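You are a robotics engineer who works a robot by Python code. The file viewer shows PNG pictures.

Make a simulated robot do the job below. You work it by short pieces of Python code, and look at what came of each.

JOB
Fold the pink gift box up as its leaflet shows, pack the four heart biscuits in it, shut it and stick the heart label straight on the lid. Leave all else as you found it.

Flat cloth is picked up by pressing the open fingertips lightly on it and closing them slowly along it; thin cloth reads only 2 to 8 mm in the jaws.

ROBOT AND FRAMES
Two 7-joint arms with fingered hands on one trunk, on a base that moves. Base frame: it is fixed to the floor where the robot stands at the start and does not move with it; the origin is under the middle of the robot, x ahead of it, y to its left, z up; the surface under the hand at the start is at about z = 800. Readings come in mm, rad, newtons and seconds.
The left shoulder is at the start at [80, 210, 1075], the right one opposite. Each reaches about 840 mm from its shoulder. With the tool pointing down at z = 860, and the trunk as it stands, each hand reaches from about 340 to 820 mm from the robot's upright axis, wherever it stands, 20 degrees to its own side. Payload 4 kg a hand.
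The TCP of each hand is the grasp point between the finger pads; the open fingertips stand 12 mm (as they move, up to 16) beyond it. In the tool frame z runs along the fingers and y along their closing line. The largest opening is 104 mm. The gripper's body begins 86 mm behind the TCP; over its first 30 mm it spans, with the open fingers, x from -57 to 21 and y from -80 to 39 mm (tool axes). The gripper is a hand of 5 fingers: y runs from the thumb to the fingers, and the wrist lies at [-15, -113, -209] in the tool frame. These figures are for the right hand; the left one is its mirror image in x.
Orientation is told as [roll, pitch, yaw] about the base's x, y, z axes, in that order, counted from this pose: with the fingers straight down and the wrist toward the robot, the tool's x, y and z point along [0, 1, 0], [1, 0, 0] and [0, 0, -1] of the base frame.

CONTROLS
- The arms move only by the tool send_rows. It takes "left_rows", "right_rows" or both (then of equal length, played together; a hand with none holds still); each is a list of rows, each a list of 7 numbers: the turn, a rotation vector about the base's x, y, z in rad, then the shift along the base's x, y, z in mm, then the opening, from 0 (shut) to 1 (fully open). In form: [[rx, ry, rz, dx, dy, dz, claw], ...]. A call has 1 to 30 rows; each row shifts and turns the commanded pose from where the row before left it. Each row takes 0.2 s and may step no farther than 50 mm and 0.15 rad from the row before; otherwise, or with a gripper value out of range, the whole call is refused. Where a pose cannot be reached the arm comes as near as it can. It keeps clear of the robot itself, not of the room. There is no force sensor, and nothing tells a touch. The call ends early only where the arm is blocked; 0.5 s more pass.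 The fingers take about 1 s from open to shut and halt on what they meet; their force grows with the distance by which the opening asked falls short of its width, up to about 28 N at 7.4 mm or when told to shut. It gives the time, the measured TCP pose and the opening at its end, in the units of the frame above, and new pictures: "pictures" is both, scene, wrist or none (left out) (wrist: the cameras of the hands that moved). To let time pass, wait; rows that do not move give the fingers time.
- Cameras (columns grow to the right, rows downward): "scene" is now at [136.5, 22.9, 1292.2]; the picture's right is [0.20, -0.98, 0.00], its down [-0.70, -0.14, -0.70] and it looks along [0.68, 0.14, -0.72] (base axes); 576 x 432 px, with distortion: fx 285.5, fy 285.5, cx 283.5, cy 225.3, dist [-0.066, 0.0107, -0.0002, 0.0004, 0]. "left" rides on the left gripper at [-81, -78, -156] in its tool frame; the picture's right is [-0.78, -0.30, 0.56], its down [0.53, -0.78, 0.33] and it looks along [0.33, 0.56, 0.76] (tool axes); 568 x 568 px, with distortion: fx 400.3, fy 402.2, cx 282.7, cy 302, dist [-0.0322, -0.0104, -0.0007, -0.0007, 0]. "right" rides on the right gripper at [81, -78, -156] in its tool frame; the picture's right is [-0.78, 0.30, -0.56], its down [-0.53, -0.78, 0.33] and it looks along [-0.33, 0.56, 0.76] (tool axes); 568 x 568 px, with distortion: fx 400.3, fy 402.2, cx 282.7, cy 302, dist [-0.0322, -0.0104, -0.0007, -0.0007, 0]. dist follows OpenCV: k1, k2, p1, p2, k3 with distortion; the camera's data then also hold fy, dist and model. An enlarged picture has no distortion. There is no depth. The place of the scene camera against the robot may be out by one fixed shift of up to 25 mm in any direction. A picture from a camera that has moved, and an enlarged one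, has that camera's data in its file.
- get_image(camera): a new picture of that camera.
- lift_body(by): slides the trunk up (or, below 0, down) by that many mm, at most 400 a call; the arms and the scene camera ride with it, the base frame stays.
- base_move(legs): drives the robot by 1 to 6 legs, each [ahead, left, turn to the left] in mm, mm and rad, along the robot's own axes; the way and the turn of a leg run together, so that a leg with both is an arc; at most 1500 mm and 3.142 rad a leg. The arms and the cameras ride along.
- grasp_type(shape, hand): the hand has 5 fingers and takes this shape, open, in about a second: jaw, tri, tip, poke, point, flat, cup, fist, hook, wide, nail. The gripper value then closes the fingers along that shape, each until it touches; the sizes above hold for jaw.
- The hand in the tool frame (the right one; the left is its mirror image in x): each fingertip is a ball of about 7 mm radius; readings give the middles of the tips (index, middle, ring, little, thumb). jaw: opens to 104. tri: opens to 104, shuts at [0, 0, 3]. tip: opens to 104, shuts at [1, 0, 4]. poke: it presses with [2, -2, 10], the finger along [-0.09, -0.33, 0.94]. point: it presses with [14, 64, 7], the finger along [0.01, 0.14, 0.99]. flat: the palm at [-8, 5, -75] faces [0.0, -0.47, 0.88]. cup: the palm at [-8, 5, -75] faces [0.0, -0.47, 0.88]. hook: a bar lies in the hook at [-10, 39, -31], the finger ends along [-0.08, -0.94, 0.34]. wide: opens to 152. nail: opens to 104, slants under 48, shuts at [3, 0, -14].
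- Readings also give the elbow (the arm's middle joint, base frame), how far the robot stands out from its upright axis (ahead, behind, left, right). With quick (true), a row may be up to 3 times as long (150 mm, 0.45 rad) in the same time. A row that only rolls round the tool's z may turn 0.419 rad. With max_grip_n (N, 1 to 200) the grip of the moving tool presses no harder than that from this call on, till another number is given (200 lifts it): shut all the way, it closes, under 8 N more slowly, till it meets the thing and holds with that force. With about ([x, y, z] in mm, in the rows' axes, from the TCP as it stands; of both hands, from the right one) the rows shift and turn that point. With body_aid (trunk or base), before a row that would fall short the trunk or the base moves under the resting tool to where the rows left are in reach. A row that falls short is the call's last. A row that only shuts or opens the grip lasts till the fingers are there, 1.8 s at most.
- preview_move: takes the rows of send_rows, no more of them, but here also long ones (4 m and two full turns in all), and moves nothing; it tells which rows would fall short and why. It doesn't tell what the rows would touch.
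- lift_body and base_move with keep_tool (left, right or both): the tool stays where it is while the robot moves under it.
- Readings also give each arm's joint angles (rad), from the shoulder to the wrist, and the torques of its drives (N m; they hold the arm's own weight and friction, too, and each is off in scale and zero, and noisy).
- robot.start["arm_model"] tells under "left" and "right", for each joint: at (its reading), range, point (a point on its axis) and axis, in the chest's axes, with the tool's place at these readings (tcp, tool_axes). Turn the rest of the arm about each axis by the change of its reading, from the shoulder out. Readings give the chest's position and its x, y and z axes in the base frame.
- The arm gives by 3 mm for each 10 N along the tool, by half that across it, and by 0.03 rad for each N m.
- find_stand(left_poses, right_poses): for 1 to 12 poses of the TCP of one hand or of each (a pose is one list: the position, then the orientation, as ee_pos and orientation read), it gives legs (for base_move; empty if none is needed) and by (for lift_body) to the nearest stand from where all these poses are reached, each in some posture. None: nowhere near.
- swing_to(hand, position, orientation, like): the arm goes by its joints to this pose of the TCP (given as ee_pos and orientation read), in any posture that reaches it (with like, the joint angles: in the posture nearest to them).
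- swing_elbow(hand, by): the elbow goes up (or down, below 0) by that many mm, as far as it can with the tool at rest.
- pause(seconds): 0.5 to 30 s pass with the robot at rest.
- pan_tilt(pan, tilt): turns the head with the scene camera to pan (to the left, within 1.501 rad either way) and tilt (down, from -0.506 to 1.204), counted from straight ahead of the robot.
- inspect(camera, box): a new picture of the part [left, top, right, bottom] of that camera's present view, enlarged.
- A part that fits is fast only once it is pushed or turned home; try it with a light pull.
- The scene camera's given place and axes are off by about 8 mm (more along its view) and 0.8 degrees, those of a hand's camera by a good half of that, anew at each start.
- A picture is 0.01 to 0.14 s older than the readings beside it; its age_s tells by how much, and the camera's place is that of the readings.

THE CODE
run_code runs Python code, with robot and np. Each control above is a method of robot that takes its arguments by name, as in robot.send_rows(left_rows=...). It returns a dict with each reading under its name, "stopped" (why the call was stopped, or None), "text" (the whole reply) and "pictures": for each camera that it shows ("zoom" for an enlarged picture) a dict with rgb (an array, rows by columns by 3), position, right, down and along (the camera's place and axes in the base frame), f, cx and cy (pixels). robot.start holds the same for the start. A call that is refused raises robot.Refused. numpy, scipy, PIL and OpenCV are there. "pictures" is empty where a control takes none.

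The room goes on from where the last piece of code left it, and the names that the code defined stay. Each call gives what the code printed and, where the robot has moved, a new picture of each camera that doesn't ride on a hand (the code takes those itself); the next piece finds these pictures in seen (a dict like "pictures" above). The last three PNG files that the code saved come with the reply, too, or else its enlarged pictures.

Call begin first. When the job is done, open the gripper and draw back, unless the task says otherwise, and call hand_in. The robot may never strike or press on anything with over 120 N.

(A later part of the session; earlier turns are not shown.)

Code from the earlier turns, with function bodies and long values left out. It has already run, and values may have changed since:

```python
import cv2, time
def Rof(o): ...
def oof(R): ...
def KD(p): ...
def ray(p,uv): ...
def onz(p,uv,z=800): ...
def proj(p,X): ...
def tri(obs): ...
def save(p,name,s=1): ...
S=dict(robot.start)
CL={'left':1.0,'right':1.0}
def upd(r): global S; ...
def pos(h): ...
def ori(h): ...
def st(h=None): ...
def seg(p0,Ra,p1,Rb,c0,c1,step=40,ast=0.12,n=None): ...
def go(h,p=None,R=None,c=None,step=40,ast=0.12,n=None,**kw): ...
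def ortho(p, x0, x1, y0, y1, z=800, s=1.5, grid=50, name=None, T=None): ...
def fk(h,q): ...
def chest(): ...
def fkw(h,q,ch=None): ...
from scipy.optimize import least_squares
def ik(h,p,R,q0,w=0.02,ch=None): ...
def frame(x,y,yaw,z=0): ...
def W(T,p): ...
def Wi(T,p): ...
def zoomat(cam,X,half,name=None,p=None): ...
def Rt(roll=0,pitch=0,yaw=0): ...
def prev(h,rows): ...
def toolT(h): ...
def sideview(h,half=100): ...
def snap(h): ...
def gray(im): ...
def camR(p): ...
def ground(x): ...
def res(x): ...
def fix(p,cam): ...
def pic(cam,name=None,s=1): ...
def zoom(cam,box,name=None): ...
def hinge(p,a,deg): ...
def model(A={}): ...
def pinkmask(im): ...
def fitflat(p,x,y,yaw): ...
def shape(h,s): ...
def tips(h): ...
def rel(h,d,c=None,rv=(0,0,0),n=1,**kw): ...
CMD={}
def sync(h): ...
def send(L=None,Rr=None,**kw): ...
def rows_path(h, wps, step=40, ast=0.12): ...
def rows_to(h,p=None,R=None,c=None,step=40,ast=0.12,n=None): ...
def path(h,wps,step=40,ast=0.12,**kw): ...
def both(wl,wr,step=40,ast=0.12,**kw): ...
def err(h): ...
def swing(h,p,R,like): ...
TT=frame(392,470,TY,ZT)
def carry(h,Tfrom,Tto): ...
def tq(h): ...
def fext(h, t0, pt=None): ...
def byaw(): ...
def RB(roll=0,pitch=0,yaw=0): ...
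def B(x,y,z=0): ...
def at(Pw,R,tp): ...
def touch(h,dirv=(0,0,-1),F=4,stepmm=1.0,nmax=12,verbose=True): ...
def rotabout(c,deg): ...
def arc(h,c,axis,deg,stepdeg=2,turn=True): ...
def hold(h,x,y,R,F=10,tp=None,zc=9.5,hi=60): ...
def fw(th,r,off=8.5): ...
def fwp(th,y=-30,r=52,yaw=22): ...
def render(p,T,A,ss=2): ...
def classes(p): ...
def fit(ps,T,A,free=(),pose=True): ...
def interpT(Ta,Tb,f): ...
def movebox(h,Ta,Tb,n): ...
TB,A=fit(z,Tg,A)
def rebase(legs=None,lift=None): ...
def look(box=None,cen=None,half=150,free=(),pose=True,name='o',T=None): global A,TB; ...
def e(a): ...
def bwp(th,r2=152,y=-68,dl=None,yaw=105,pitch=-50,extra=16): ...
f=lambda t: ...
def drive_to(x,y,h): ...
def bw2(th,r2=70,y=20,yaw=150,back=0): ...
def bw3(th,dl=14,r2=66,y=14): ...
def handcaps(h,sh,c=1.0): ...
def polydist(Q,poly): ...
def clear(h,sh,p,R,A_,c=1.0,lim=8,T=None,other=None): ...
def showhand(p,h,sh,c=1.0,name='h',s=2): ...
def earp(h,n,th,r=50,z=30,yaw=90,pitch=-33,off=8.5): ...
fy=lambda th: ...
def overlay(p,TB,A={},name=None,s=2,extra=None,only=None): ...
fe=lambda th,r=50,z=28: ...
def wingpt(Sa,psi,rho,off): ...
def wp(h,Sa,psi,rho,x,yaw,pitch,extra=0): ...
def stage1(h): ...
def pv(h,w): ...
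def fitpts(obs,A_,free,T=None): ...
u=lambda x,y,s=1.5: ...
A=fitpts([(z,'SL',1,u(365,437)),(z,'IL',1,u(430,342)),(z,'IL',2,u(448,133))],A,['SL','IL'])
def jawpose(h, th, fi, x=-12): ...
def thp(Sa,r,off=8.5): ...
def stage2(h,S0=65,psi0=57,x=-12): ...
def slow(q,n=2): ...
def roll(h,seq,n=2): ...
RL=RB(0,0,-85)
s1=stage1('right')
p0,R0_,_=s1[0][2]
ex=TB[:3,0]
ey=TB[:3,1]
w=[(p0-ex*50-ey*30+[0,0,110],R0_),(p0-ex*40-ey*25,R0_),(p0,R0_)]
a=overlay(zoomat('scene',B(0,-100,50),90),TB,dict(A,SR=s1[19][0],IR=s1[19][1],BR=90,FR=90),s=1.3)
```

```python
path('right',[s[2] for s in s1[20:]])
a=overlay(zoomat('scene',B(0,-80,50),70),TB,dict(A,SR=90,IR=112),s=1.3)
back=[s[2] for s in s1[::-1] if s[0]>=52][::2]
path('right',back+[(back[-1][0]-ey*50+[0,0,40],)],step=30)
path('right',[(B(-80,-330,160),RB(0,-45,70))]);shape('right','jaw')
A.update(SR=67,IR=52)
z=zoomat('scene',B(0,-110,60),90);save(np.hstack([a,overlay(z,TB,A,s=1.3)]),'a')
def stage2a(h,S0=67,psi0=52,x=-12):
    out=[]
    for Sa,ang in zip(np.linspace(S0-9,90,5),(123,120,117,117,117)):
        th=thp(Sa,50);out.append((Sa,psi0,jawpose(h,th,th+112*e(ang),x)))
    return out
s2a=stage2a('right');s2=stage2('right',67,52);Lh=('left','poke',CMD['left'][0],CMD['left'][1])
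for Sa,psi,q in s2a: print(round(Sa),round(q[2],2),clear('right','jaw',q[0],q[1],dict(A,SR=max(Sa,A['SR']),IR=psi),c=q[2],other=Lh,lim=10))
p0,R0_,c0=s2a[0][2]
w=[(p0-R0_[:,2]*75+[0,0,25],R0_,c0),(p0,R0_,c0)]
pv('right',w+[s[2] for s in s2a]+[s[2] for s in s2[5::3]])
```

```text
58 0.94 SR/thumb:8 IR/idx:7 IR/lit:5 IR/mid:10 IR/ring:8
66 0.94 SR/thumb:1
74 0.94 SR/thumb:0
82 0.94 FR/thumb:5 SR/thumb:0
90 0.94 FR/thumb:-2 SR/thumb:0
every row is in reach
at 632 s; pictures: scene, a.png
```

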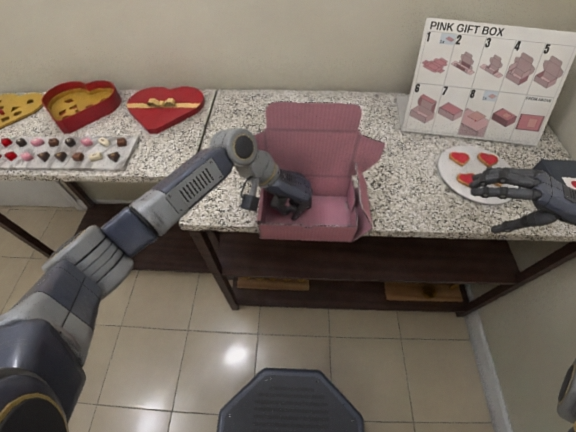

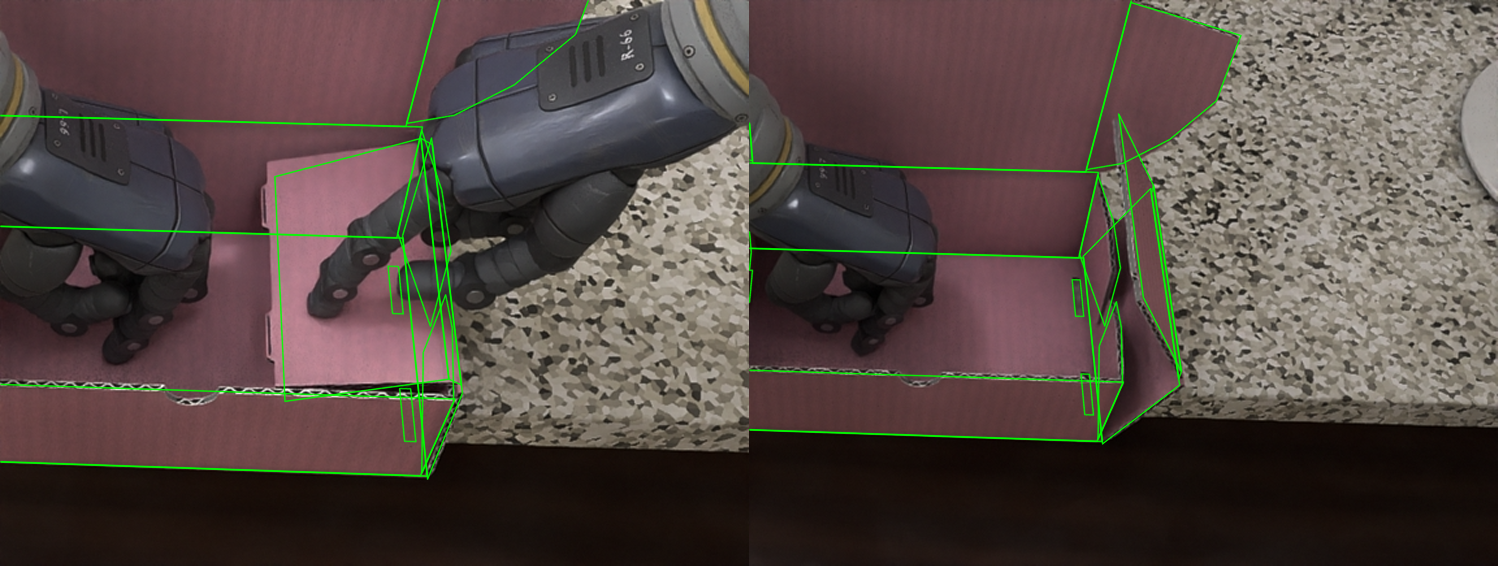

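```python
path('right',w,step=25,max_grip_n=28)
path('right',[s[2] for s in s2a[1:]],step=8)
path('right',[s2[5][2][:3]+(5,),(None,None,None,7)]);print(S['right_finger_gap'],np.array([Wi(TB,t) for t in tips('right')]).round(0))
a=overlay(zoomat('scene',B(0,-90,60),70),TB,dict(A,SR=90,IR=52),s=1.3)
roll('right',s2[6:19])
b=overlay(zoomat('scene',B(0,-90,60),70),TB,dict(A,SR=90,IR=s2[18][1]),s=1.3)
save(np.hstack([a,b]),'a');pic('left','l');
```

```text
62.6 [[ -18.  -73.  110.]
 [  -1.  -73.  112.]
 [  15.  -76.  113.]
 [  31.  -86.  121.]
 [ -12. -116.   51.]]
(90, 117) 47.8 47.8 [[-18.0, -54.0, 59.0], [-1.0, -53.0, 58.0], [-12.0, -116.0, 50.0]]
at 646 s; pictures: scene, a.png, l.png
```

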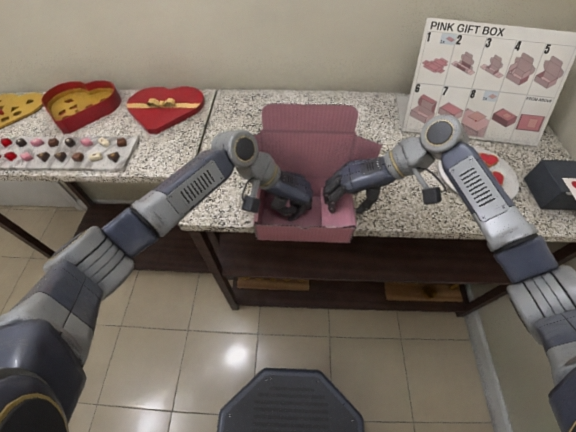

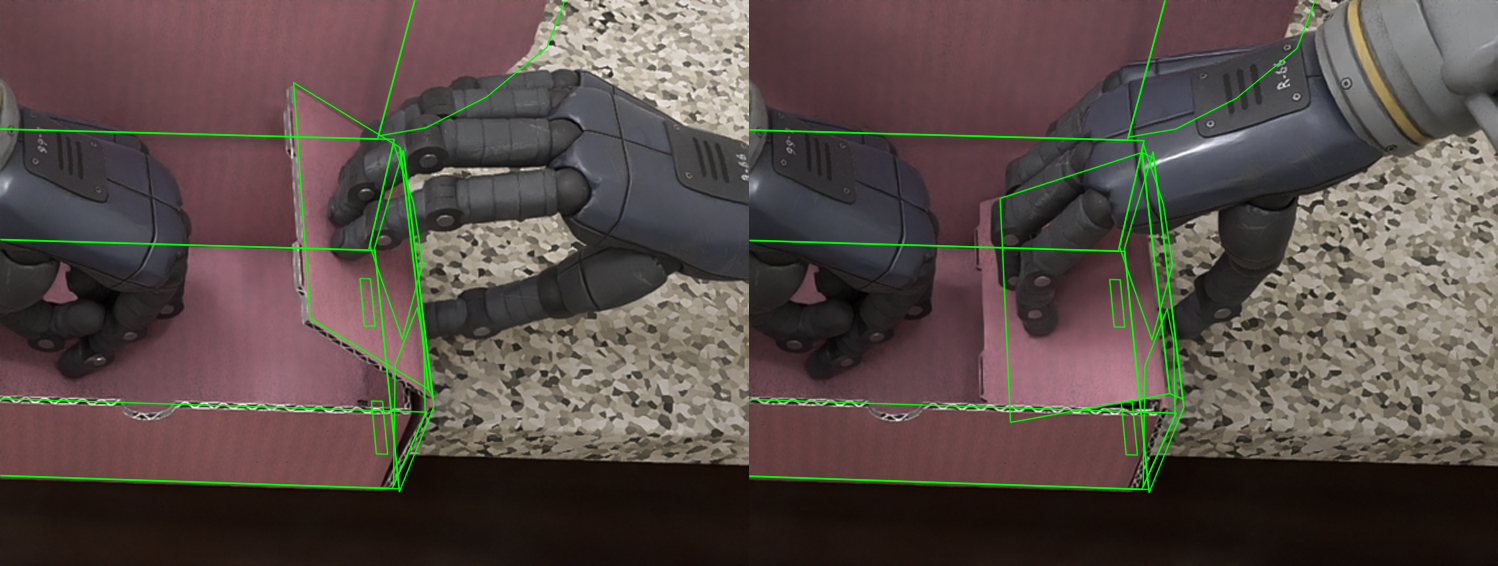

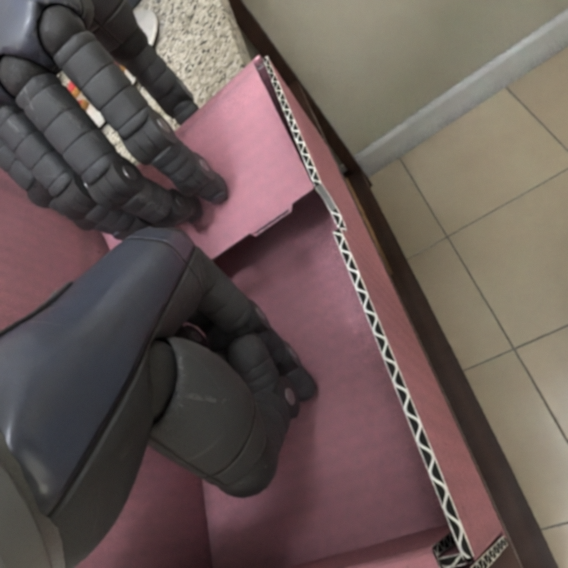

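```python
A.update(SR=90,IR=115,FR=90,BR=90)
z=look(cen=B(0,0,60),half=150,free=['B','lid'],name=None)
s2=stage2('right',67,52)
roll('right',s2[19:25]);roll('right',s2[25:],n=3)
go('right',c=0.0,n=1);go('right',n=6);rel('right',[0,0,-1.5]);print(S['right_finger_gap'],np.array([Wi(TB,t) for t in tips('right')]).round(0))
a=zoom('left',[108,30,368,290])['rgb']
go('right',c=0.2,n=4);go('right',c=0.4,n=4);go('right',n=3)
b=zoom('left',[108,30,368,290])['rgb']
save(np.hstack([a,b]),'a');overlay(zoomat('scene',B(0,-90,60),70),TB,dict(A,SR=90,IR=180),'z',1.5);
```

```text
pose [423.2 503.9] 5.86 {'B': 80.7, 'lid': 9.3} 1510
(90, 147) 36.0 34.6 [[-20.0, -69.0, 36.0], [-3.0, -65.0, 37.0], [-14.0, -115.0, 42.0]]
(90, 180) 8.7 19.9 [[-20.0, -81.0, 32.0], [-3.0, -81.0, 33.0], [-14.0, -112.0, 36.0]]
20.2 [[ -18.  -85.   31.]
 [  -2.  -83.   31.]
 [  15.  -84.   34.]
 [  30.  -84.   46.]
 [ -14. -113.   35.]]
at 661 s; pictures: scene, a.png, z.png
```

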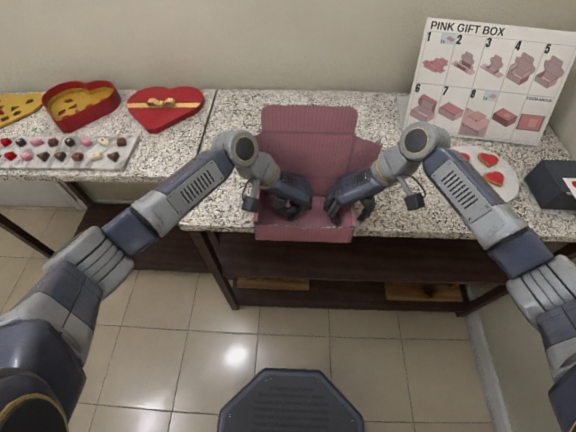

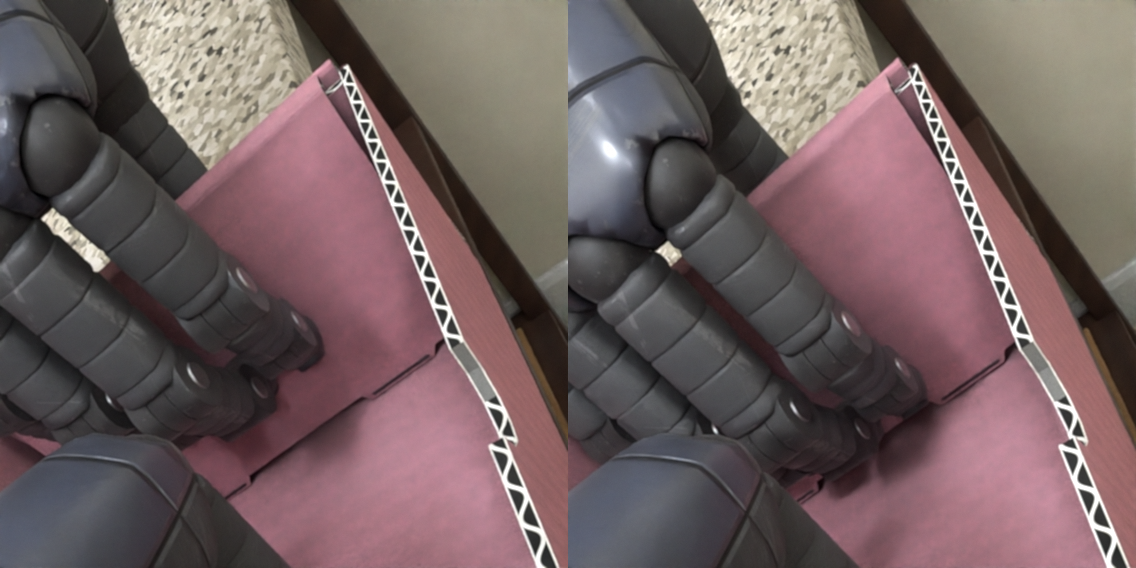

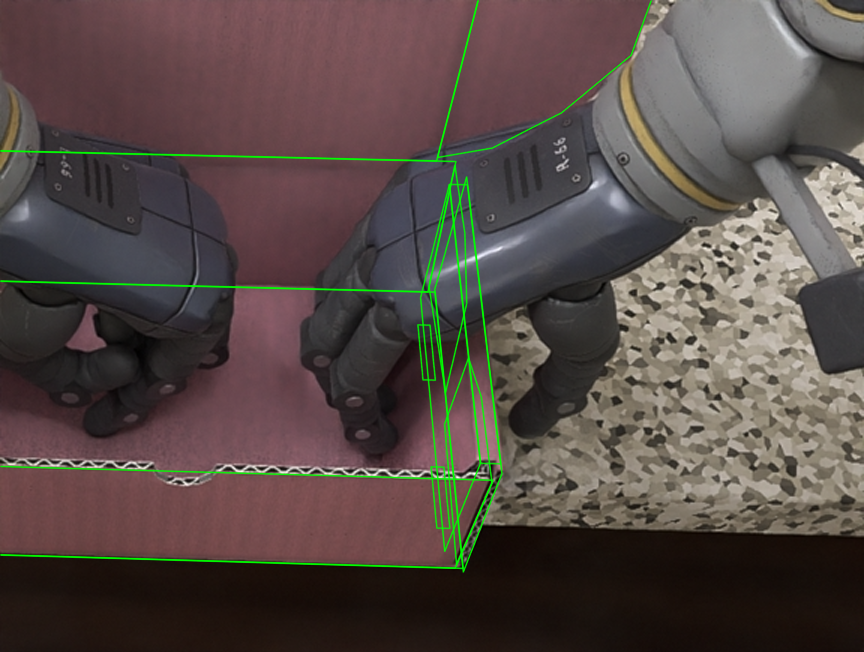

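```python
def jp(yt,zt,yf,zf): return jawpose('right',np.array([yt,zt],float),np.array([yf,zf],float))
path('right',[jp(122,14,68,14)],step=8);print(err('right'),np.array([Wi(TB,t) for t in tips('right')]).round(0)[[0,4]].tolist())
for yt,zt,yf,zf in [(117,14,77,13),(116,14,83,14),(116,13,89,15),(116,13,95,16),(114,13,100,16)]:
    path('right',list(slow(jp(yt,zt,yf,zf),5)));print(round(CL['right']*104),S['right_finger_gap'],np.array([Wi(TB,t) for t in tips('right')]).round(0)[[0,1,4]].tolist(),err('right')[0])
a=zoom('left',[108,30,368,290],'a')
```

```text
(array([-0.4, -0.7, -0.5]), array([ 0.1, -0.1,  0.1])) [[-18.0, -69.0, 13.0], [-13.0, -121.0, 14.0]]
26 26.1 [[-17.0, -79.0, 12.0], [-0.0, -78.0, 12.0], [-12.0, -113.0, 14.0]] [ 0.7 -0.6 -1.2]
19 18.2 [[-17.0, -87.0, 13.0], [1.0, -83.0, 12.0], [-11.0, -114.0, 14.0]] [ 1.3 -0.5 -1.2]
13 12.6 [[-18.0, -89.0, 13.0], [-1.0, -87.0, 13.0], [-12.0, -111.0, 13.0]] [-0.   1.4 -1.1]
7 9.0 [[-18.0, -94.0, 13.0], [-0.0, -93.0, 14.0], [-13.0, -112.0, 12.0]] [-0.   1.6 -2.4]
0 6.6 [[-24.0, -96.0, 14.0], [-2.0, -95.0, 15.0], [-15.0, -114.0, 12.0]] [-0.7  0.9 -1.9]
at 669 s; pictures: scene, a.png
```

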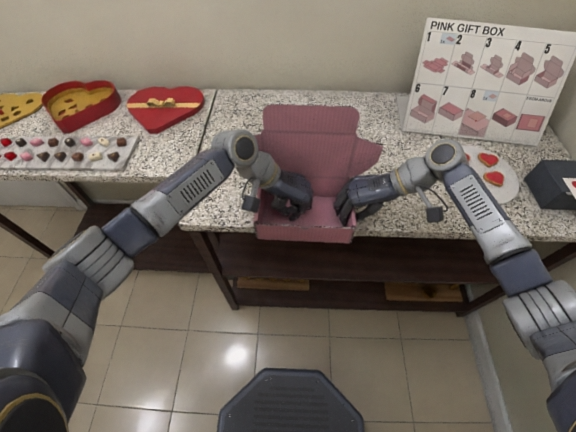

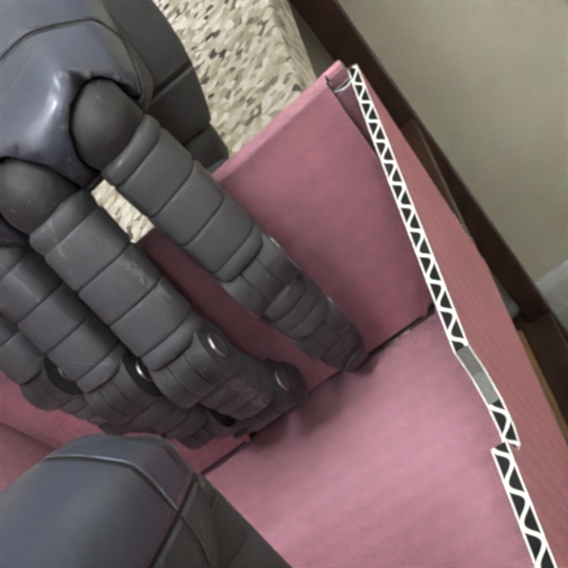

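```python
go('right',c=0.2,n=4);go('right',c=0.38,n=4)
path('right',[(CMD['right'][0]+[0,0,85],),(B(-60,-250,170),RB(0,0,80))],step=25)
A.update(SR=90,IR=180)
p=zoom('left',[130,50,350,270]);save(np.hstack([cv2.resize(p['rgb'],None,fx=1.3,fy=1.3),overlay(p,TB,A,s=1.3)]),'a')
path('left',[(CMD['left'][0]+[0,0,100],),(B(-60,260,170),RB(0,0,-70))])
z=look(cen=B(0,0,70),half=140,free=['B','lid']);save(z,'z',2)
```

```text
pose [424.  502.7] 4.84 {'B': 82.2, 'lid': 8.8} 1551
at 678 s; pictures: scene, a.png, o.png, z.png
```

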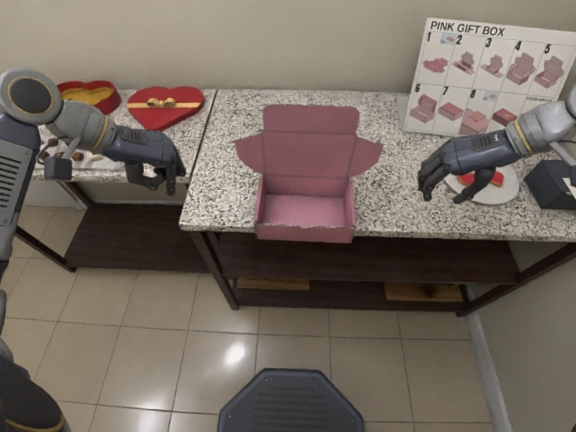

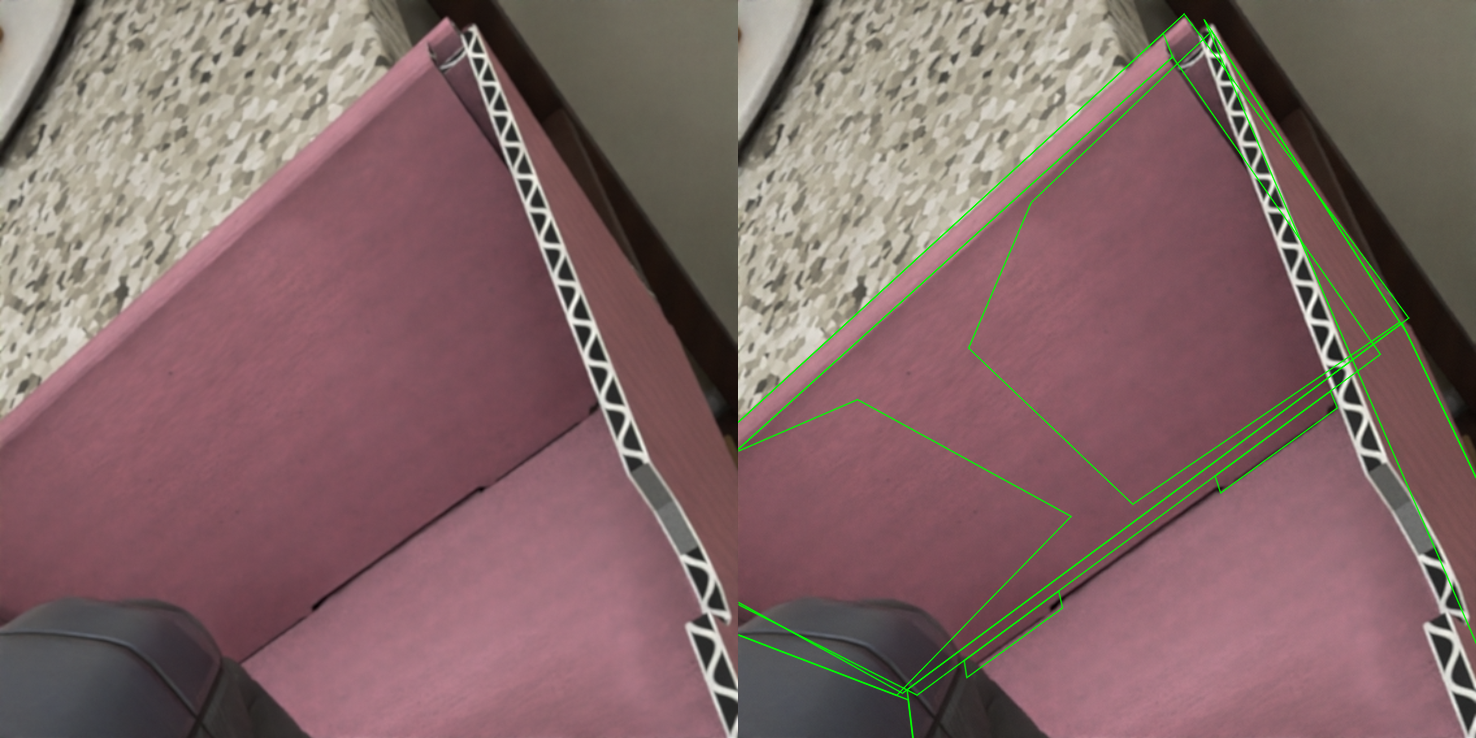

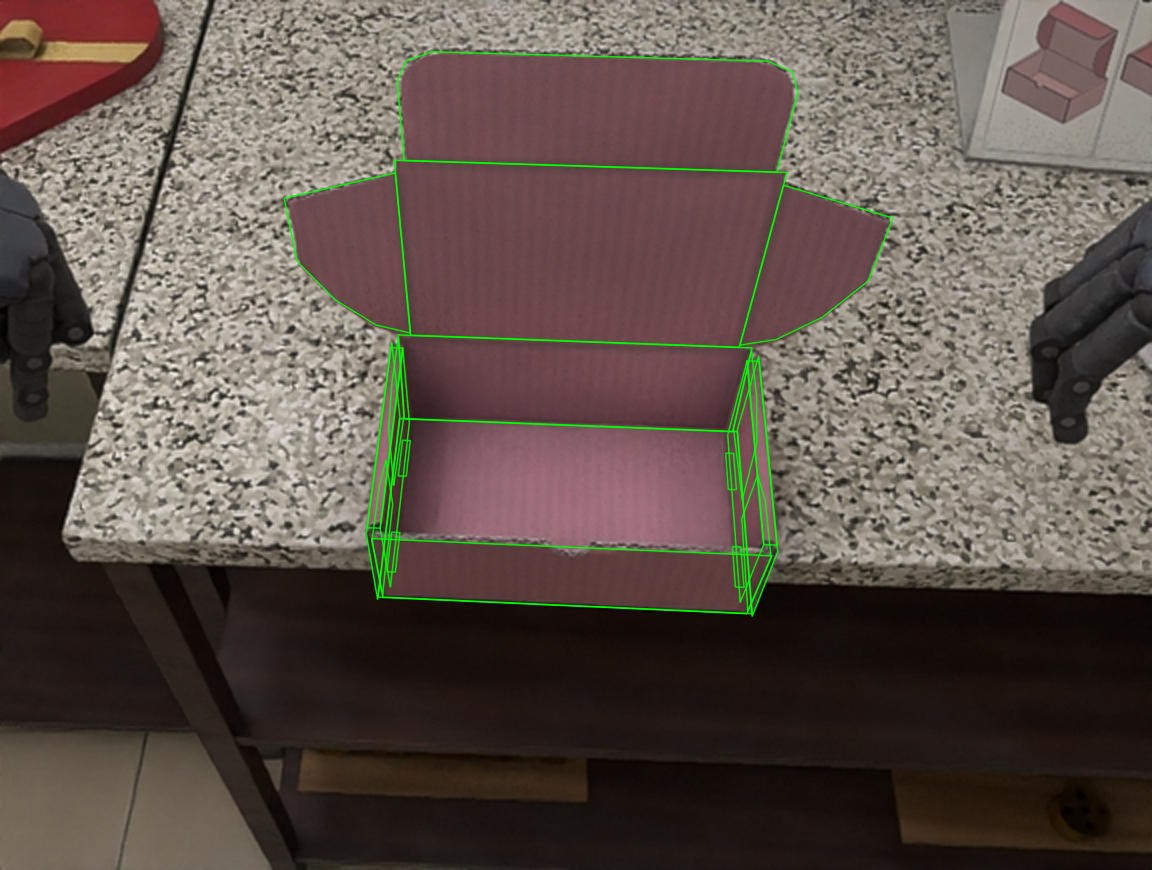

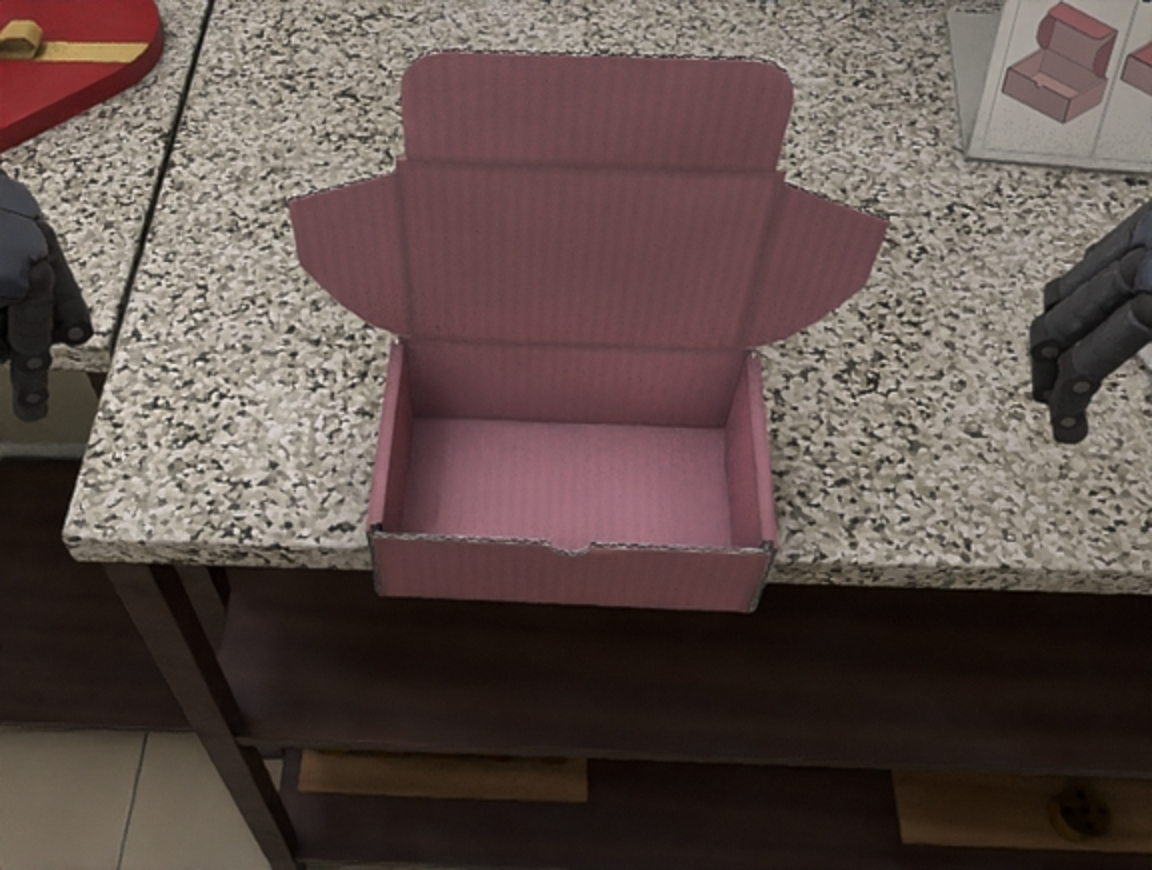

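```python
A.update(F=88)
path('right',[(B(-12,-104,130),RB(0,0,90),0.38)]);go('right',B(-12,-104,42),step=20)
go('right',c=0,n=1,max_grip_n=10);go('right',n=4);rel('right',[0,0,1.5])
Tg=TT@frame(140,0,0,1.5)
path('right',movebox('right',TB,Tg,12));rel('right',[0,0,-1.5]);go('right',c=0.38,n=4)
path('right',[(CMD['right'][0]+[0,0,85],),(W(TT,[30,-260,220]),Rt(0,0,40))],step=30)
go('left',W(TT,[-60,330,250]),Rt(0,0,-40))
drive_to(30,330,0.09);r=upd(robot.pan_tilt(pan=-0.05,tilt=1.0))
z=look(cen=W(Tg,[0,0,70]),half=150,T=Tg,free=['B','lid']);print(Wi(TT,TB[:3,3]))
zb=zoomat('scene',[640,32,815],62,'zb')
```

```text
[29.4, 334.1, 0.089] [29.3, 330.5, 1188.7]
pose [540.4 476.6] 0.48 {'B': 79.9, 'lid': 11.6} 1346
[148.4  -6.8   1.5]
at 699 s; pictures: scene, o.png, zb.png
```

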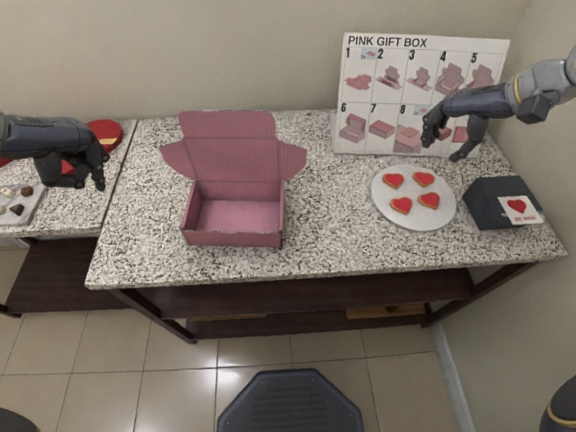

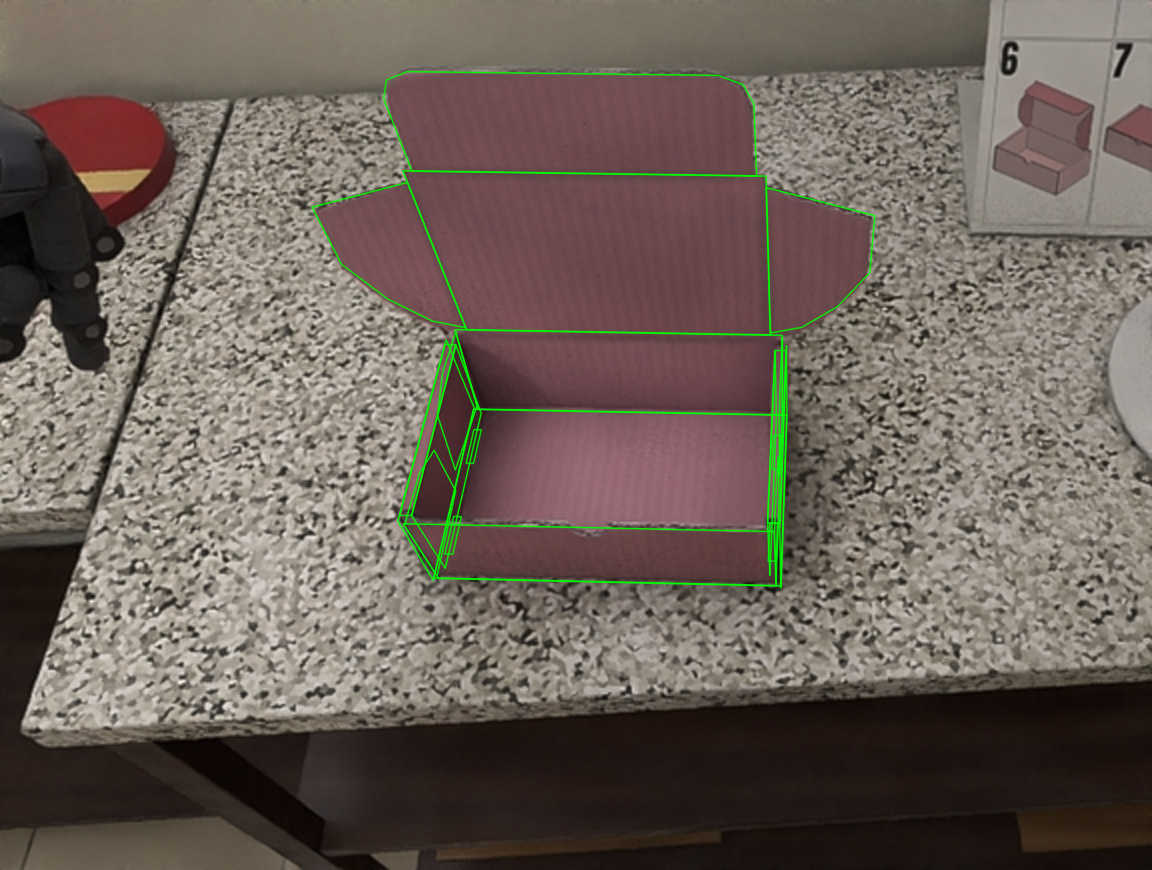

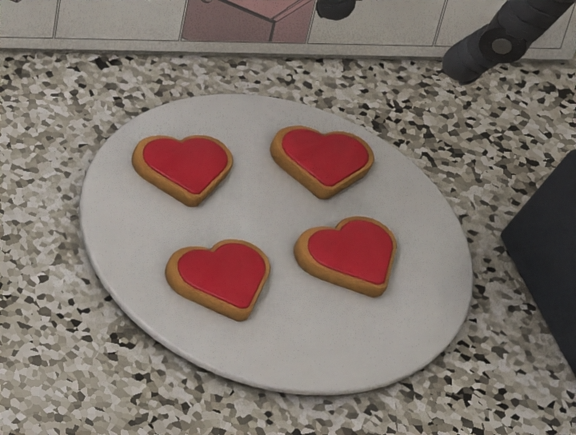

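```python
go('right',[520,-30,960],Rt(0,12,10));p1=pic('right','r1');st('right')
go('right',[570,-50,930],Rt(0,10,60));p2=pic('right','r2')
def redblobs(p,minA=150):
    im=p['rgb'].astype('f');m=((im[...,0]>1.9*im[...,1])&(im[...,0]>1.7*im[...,2])&(im[...,2]>0.75*im[...,1])&(im[...,0]>60)).astype('u1')
    m=cv2.morphologyEx(m,cv2.MORPH_OPEN,np.ones((3,3)))
    cs,_=cv2.findContours(m,cv2.RETR_EXTERNAL,cv2.CHAIN_APPROX_NONE);return [c[:,0].astype(float) for c in cs if cv2.contourArea(c)>minA]
def plane(p,uvs,z):
    K,d=KD(p);n=cv2.undistortPoints(np.array(uvs,float)[:,None],K,d)[:,0];v=np.c_[n,np.ones(len(n))]@camR(p).T
    return p['position']+v*((z-p['position'][2])/v[:,2])[:,None]
def cen(P):
    M=cv2.moments(P[:,:2].astype('f'));return np.array([M['m10']/M['m00'],M['m01']/M['m00']]),M['m00']
for zz in (812,818,824):
    print(zz)
    for p in (zb,p1,p2): print(sorted([np.round(np.r_[cen(plane(p,c,zz))],1).tolist() for c in redblobs(p)]))
```

```text
right [524.2 -31.2 958.9] [0.002, 0.21, 0.265] gap 37.8 q [1.3, 1.1, -1.06, 1.62, 1.11, -1.6, -0.09] elb [203.8, -125.0, 1045.1]
812
[[604.5, 70.1, 1486.2], [622.8, -6.5, 1489.6], [687.4, 76.8, 1480.7], [695.5, -7.1, 1489.9]]
[[575.6, -233.1, 176.0], [601.5, 76.2, 1483.8], [619.8, -1.1, 1490.9], [684.9, 82.9, 1487.5], [693.1, -1.8, 1486.3]]
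[[590.8, -170.3, 69.4], [599.9, 77.7, 1416.4], [615.2, 2.2, 1235.5], [681.0, 88.3, 1260.6]]
818
[[599.9, 73.0, 1455.1], [617.9, -2.7, 1458.3], [681.9, 79.7, 1449.6], [689.9, -3.3, 1458.6]]
[[573.4, -227.9, 169.4], [598.8, 75.4, 1428.1], [616.8, -0.3, 1435.0], [680.6, 82.1, 1431.8], [688.7, -1.1, 1430.6]]
[[588.3, -168.0, 66.5], [597.3, 74.8, 1357.3], [612.3, 0.8, 1184.0], [676.7, 85.1, 1208.0]]
824
[[595.2, 76.0, 1424.2], [613.1, 1.1, 1427.4], [676.4, 82.6, 1418.9], [684.3, 0.5, 1427.7]]
[[571.3, -222.8, 163.0], [596.2, 74.7, 1373.6], [613.8, 0.4, 1380.2], [676.4, 81.2, 1377.1], [684.4, -0.3, 1375.9]]
[[585.9, -165.7, 63.7], [594.6, 71.8, 1299.4], [609.3, -0.5, 1133.5], [672.3, 81.9, 1156.4]]
at 703 s; pictures: scene, r1.png, r2.png
```

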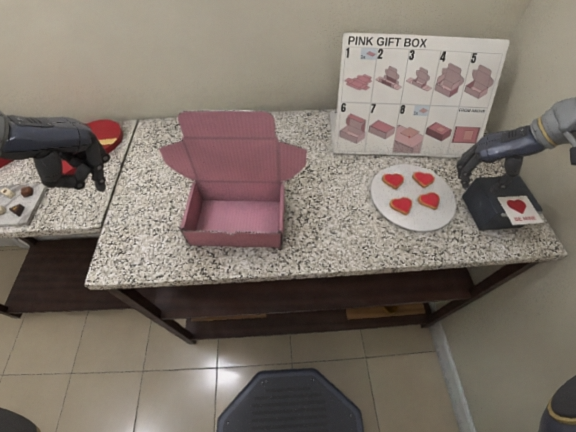

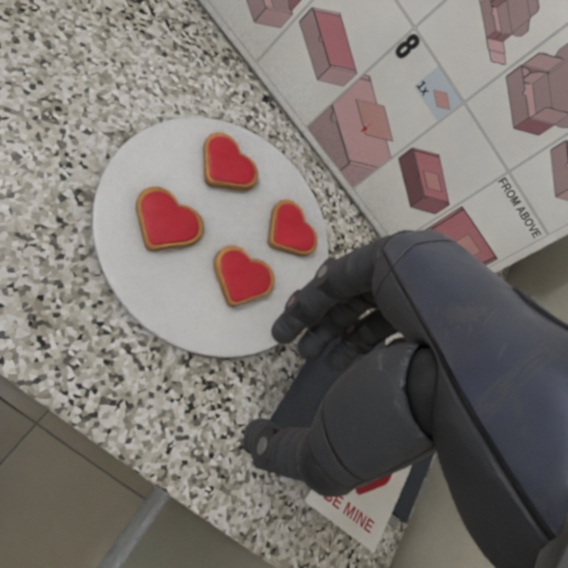

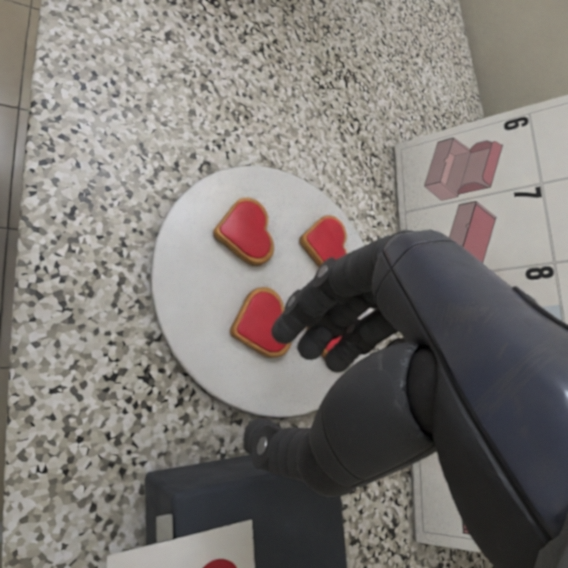

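```python
a=ortho(p1,510,770,-100,170,z=819,s=2.8,grid=20)
b=ortho(zb,510,770,-100,170,z=819,s=2.8,grid=20)
save(np.hstack([a,b]),'a')
def platefit(p,zz):
    im=ortho(p,510,770,-100,170,z=zz,s=2,grid=0).astype('f');g=im.mean(2)
    sd=np.sqrt(np.maximum(cv2.blur(g*g,(5,5))-cv2.blur(g,(5,5))**2,0));m=((sd<4)&(g>110)).astype('u1')
    m=cv2.morphologyEx(m,cv2.MORPH_OPEN,np.ones((9,9)));cs,_=cv2.findContours(m,cv2.RETR_EXTERNAL,cv2.CHAIN_APPROX_NONE);c=cv2.convexHull(max(cs,key=cv2.contourArea))[:,0]/2.
    P=np.c_[770-c[:,1],170-c[:,0]];r=least_squares(lambda v:np.linalg.norm(P-v[:2],axis=1)-v[2],[640,35,108],loss='cauchy');return r.x
for zz in (803,809,815): print(zz,platefit(p1,zz),platefit(zb,zz),platefit(p2,zz))
```

```text
803 [640.3  37.2 109.5] [643.   31.5 109.2] [638.1  39.2 109.1]
809 [637.   37.3 107.4] [637.9  34.9 108. ] [634.9  37.1 106.9]
815 [633.7  37.3 105.4] [633.   38.2 106.9] [631.5  35.  104.6]
at 703 s; pictures: a.png
```

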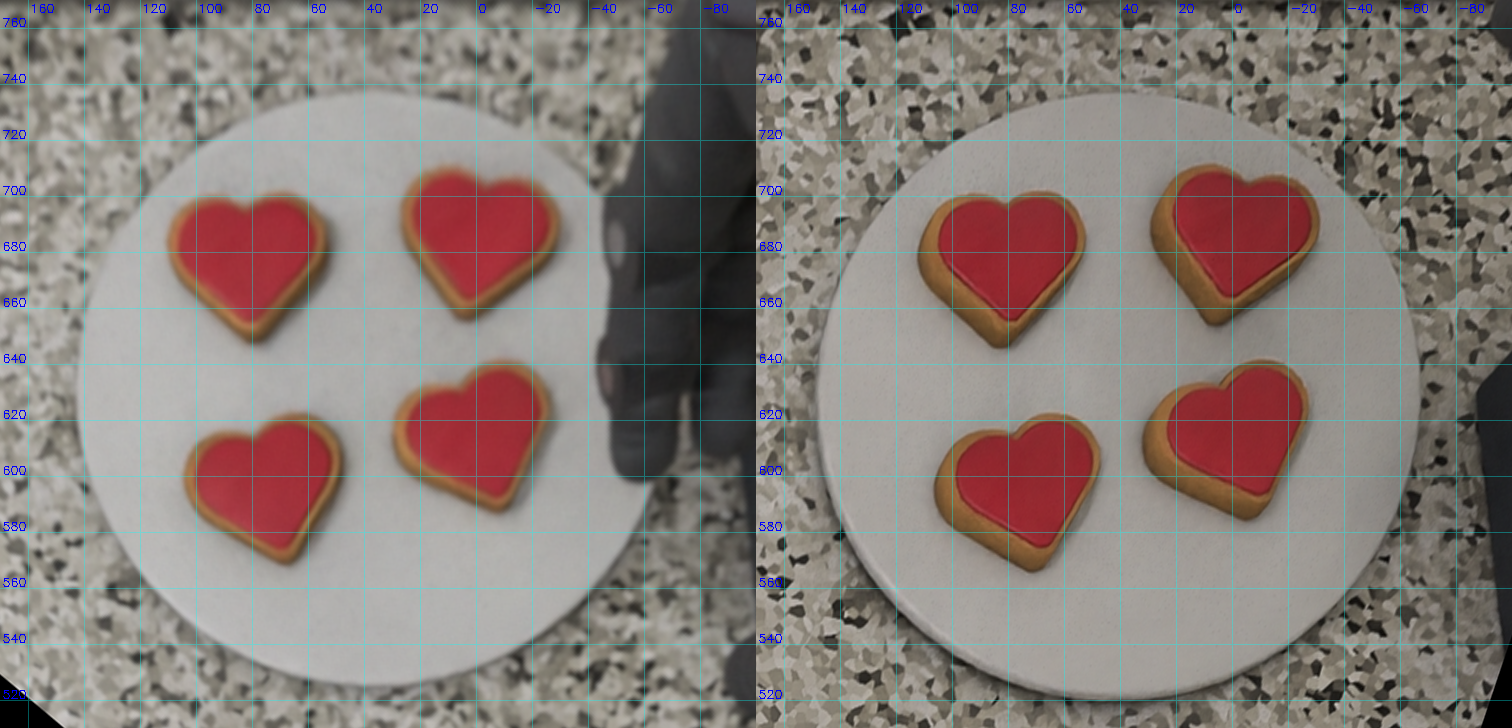

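```python
def hearts(p,z):
    out=[]
    for c in redblobs(p):
        P=plane(p,c,z);C,ar=cen(P)
        if not 1200<ar<1650: continue
        d=P[:,:2]-C;an=np.arctan2(d[:,1],d[:,0]);r=np.linalg.norm(d,axis=1);o=np.argsort(an)
        g=np.radians(np.arange(-180,180));rr=np.interp(g,an[o],r[o],period=2*np.pi);k=np.arange(360)
        sc=[np.abs(rr[(i+k)%360]-rr[(i-k)%360]).mean()+(0 if rr[i]<rr[(i+180)%360] else 99) for i in range(360)]
        out.append((C,float(np.argmin(sc)-180),ar))
    return sorted(out,key=lambda h:h[0][0])
H1=hearts(p1,821.5);H2=hearts(zb,821.5)
for a,b in zip(H1,H2): print(a,b)
BIS=[((a[0]+b[0])/2,(a[1]+b[1])/2) for a,b in zip(H1,H2)]
A.update(B=82,lid=9)
for (x,y,roll) in [(31,42,-15),(31,42,15),(31,-40,-15),(31,-40,15),(-24,42,0),(-24,-40,0)]:
    R=RB(roll,0,90);print(x,y,roll,Wi(TB,B(0,0,0)+R@[0,0,-100]),clear('right','tip',at(B(x,y,10),R,[0,0,3]),R,A,c=0.56,lim=9))
```

```text
(array([597.3,  75. ]), 15.0, 1396.18044198188) (array([597.2,  74.7]), 15.0, 1437.033595534158)
(array([615.1,   0.1]), 20.0, 1402.8968376309567) (array([615.1,  -0.5]), 21.0, 1440.242582722597)
(array([678.2,  81.6]), 3.0, 1399.7345309150405) (array([678.6,  81.4]), 3.0, 1431.6684227208607)
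(array([686.2,  -0.7]), -8.0, 1398.5827153525242) (array([686.6,  -1.1]), -9.0, 1440.5547193756556)
31 42 -15 [-25.9   0.   96.6] base/idx:0 base/thumb:2 B/lit:8 BL/idx:9 lid/lit:8 IL/idx:5 table/idx:3 table/thumb:4
31 42 15 [25.9 -0.  96.6] base/idx:1 base/thumb:2 B/lit:0 B/mid:8 B/ring:-8 BL/idx:9 lid/cam:-0 lid/lit:1 lid/mid:0 lid/palm:-20 lid/ring:-10 lid/thumb:3 lid/wrist:-22 T/wrist:-22 IL/idx:5 DR/wrist:-6 table/idx:3 table/thumb:4
31 -40 -15 [-25.9   0.   96.6] base/idx:0 base/thumb:2 B/lit:8 BR/thumb:6 lid/lit:8 SR/thumb:9 sR/thumb:2 IR/thumb:2 table/idx:3 table/thumb:4
31 -40 15 [25.9 -0.  96.6] base/idx:1 base/thumb:2 B/lit:0 B/mid:8 B/ring:-8 BR/thumb:6 lid/lit:1 lid/mid:0 lid/palm:-18 lid/ring:-10 lid/thumb:3 lid/wrist:-18 T/wrist:4 DR/cam:-0 DR/palm:-20 DR/wrist:-22 SR/thumb:9 sR/thumb:2 IR/thumb:2 table/idx:3 table/thumb:4
-24 42 0 [  0.   0. 100.] base/idx:1 base/thumb:2 FL/idx:9 IL/idx:5 table/idx:3 table/thumb:4
-24 -40 0 [  0.   0. 100.] base/idx:1 base/thumb:2 FR/thumb:6 SR/thumb:9 sR/thumb:2 IR/thumb:2 table/idx:3 table/thumb:4
at 703 s; pictures: none, as the robot has not moved
```

```python
def pre_pick(i,roll):
    C,ax=BIS[i];yw=ax+46;m=C+3.5*e(yw)+3*e(yw+90);R=Rof(np.radians([roll,0,yw]))
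    return m,R,yw
rel('right',[0,0,20]);shape('right','tip');go('right',c=0.66,n=2)
m,R,yw=pre_pick(0,-15)
go('right',at([*m,880],R,[0,0,3]),R);go('right',at([*m,822],R,[0,0,3]),step=15)
print(S['right_fingertips'],tips('right')[[0,4]],err('right'))
touch('right',F=2,nmax=7);print(tips('right')[[0,4]])
p=zoom('right',[150,230,430,510],'r')
```

```text
[[-0.4, 40.8, 4.1], [-8.6, -4.3, -47.9], [-24.9, -7.1, -55.6], [-36.8, -7.7, -62.0], [-0.2, -43.3, 3.4]] [[618.2 115.7 817.8]
 [577.1  42.3 818.5]] (array([ 1.6,  0.9, -3.2]), array([0.2, 0.3, 0. ]))
0 [595.6  79.8 823.9] [ 1.5  0.5 -1.9] [-0.3  0.2  1.9]
1 [595.6  79.8 822.9] [ 0.7  0.5 -0.6] [1.4 0.8 0.6]
2 [595.6  79.8 821.9] [1.  0.5 0.4] [-0.3  0.9  2.3]
[[612.6 106.7 818.7]
 [581.1  50.6 819.8]]
at 712 s; pictures: scene, r.png
```

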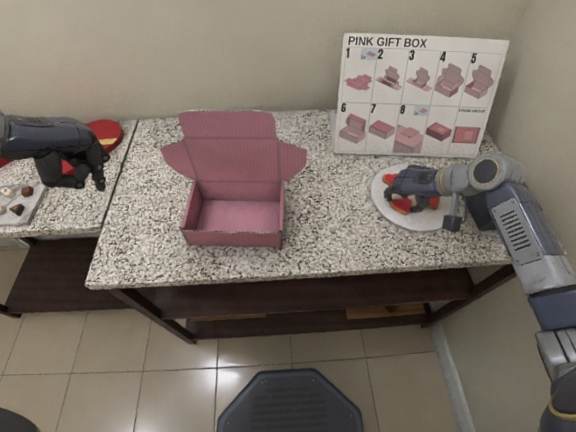

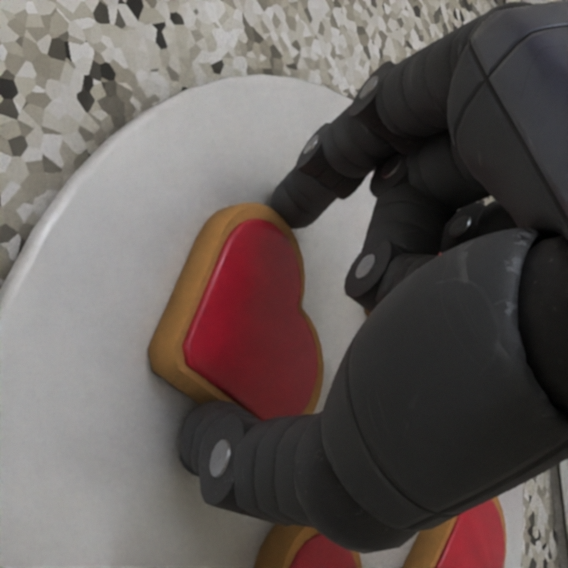

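```python
rel('right',[0,0,2.5]);print(tips('right')[[0,4]])
go('right',c=0,n=1,max_grip_n=5);go('right',n=6);print(S['right_finger_gap'],S['right_fingertips'][0],S['right_fingertips'][4])
a=zoom('right',[150,230,430,510])['rgb']
rel('right',[0,0,40],n=6);print(S['right_finger_gap'])
p=zoom('right',[150,230,430,510]);save(np.hstack([a,p['rgb']]),'a')
```

```text
[[612.4 104.6 819.4]
 [580.9  48.5 820.7]]
45.8 [0.9, 29.5, 3.7] [-0.6, -32.1, 2.7]
45.8
at 716 s; pictures: scene, a.png
```

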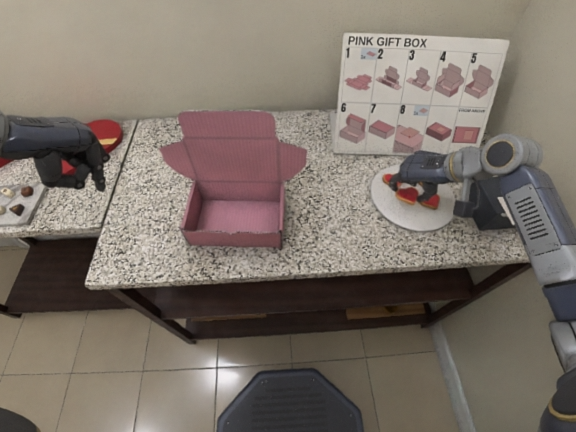

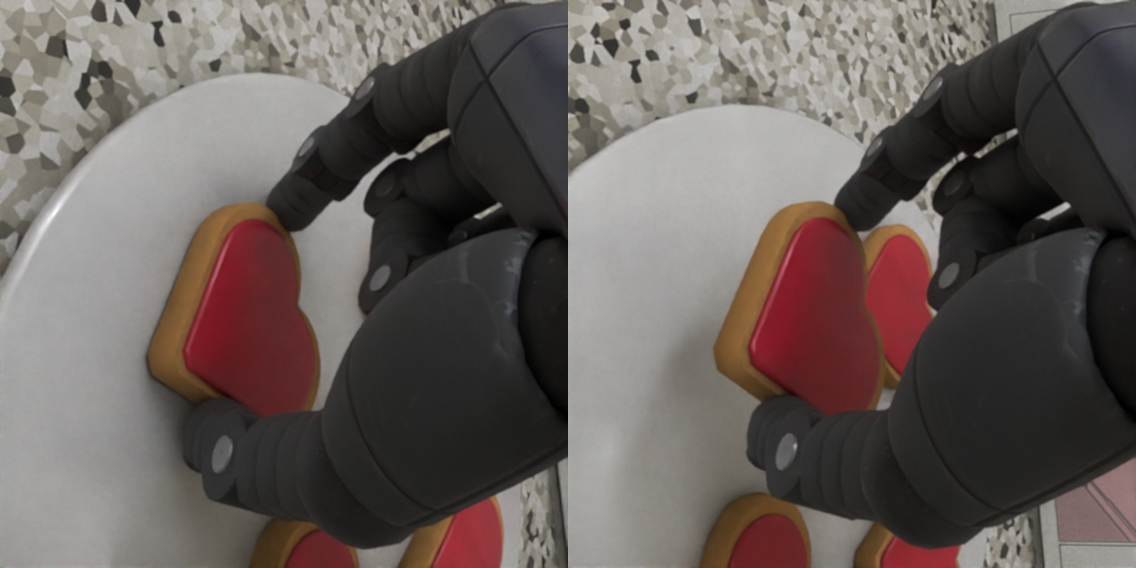

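```python
def place(x,y,roll,yaw=90):
    R=RB(roll,0,yaw);tp=[0,0,3]
    p=CMD['right'][0].copy();p[2]=925
    path('right',[(p,),(at(B(-15,-170,125),R,tp),R),(at(B(-10,y,120),R,tp),R),(at(B(x,y,90),R,tp),R),(at(B(x,y,25),R,tp),R)],step=25,ast=0.08)
    print('gap',S['right_finger_gap'],err('right')[0])
    go('right',at(B(x,y,12),R,tp),step=5);go('right',n=1);print(np.array([Wi(TB,t) for t in tips('right')])[[0,4]])
def release(x,y,roll,yaw=90):
    R=RB(roll,0,yaw);tp=[0,0,3]
    go('right',c=0.56,n=1);go('right',n=2)
    path('right',[(at(B(x,y,40),R,tp),R)],step=10);path('right',[(at(B(x,y,90),R,tp),R),(at(B(-15,y,125),R,tp),R),(at(B(-15,-190,125),R,tp),R)],step=35)
place(28,39,-15)
a=zoom('right',[100,180,460,540])['rgb']
release(28,39,-15)
save(a,'a');z=look(cen=B(0,0,50),half=120,name=None);save(z,'z',1.5)
```

```text
gap 45.3 [ 1.2  1.8 -0.9]
[[29.  69.8 10. ]
 [28.9  8.4 10.9]]
pose [541.  476.8] 0.43 {} 1233
at 729 s; pictures: scene, a.png, z.png
```

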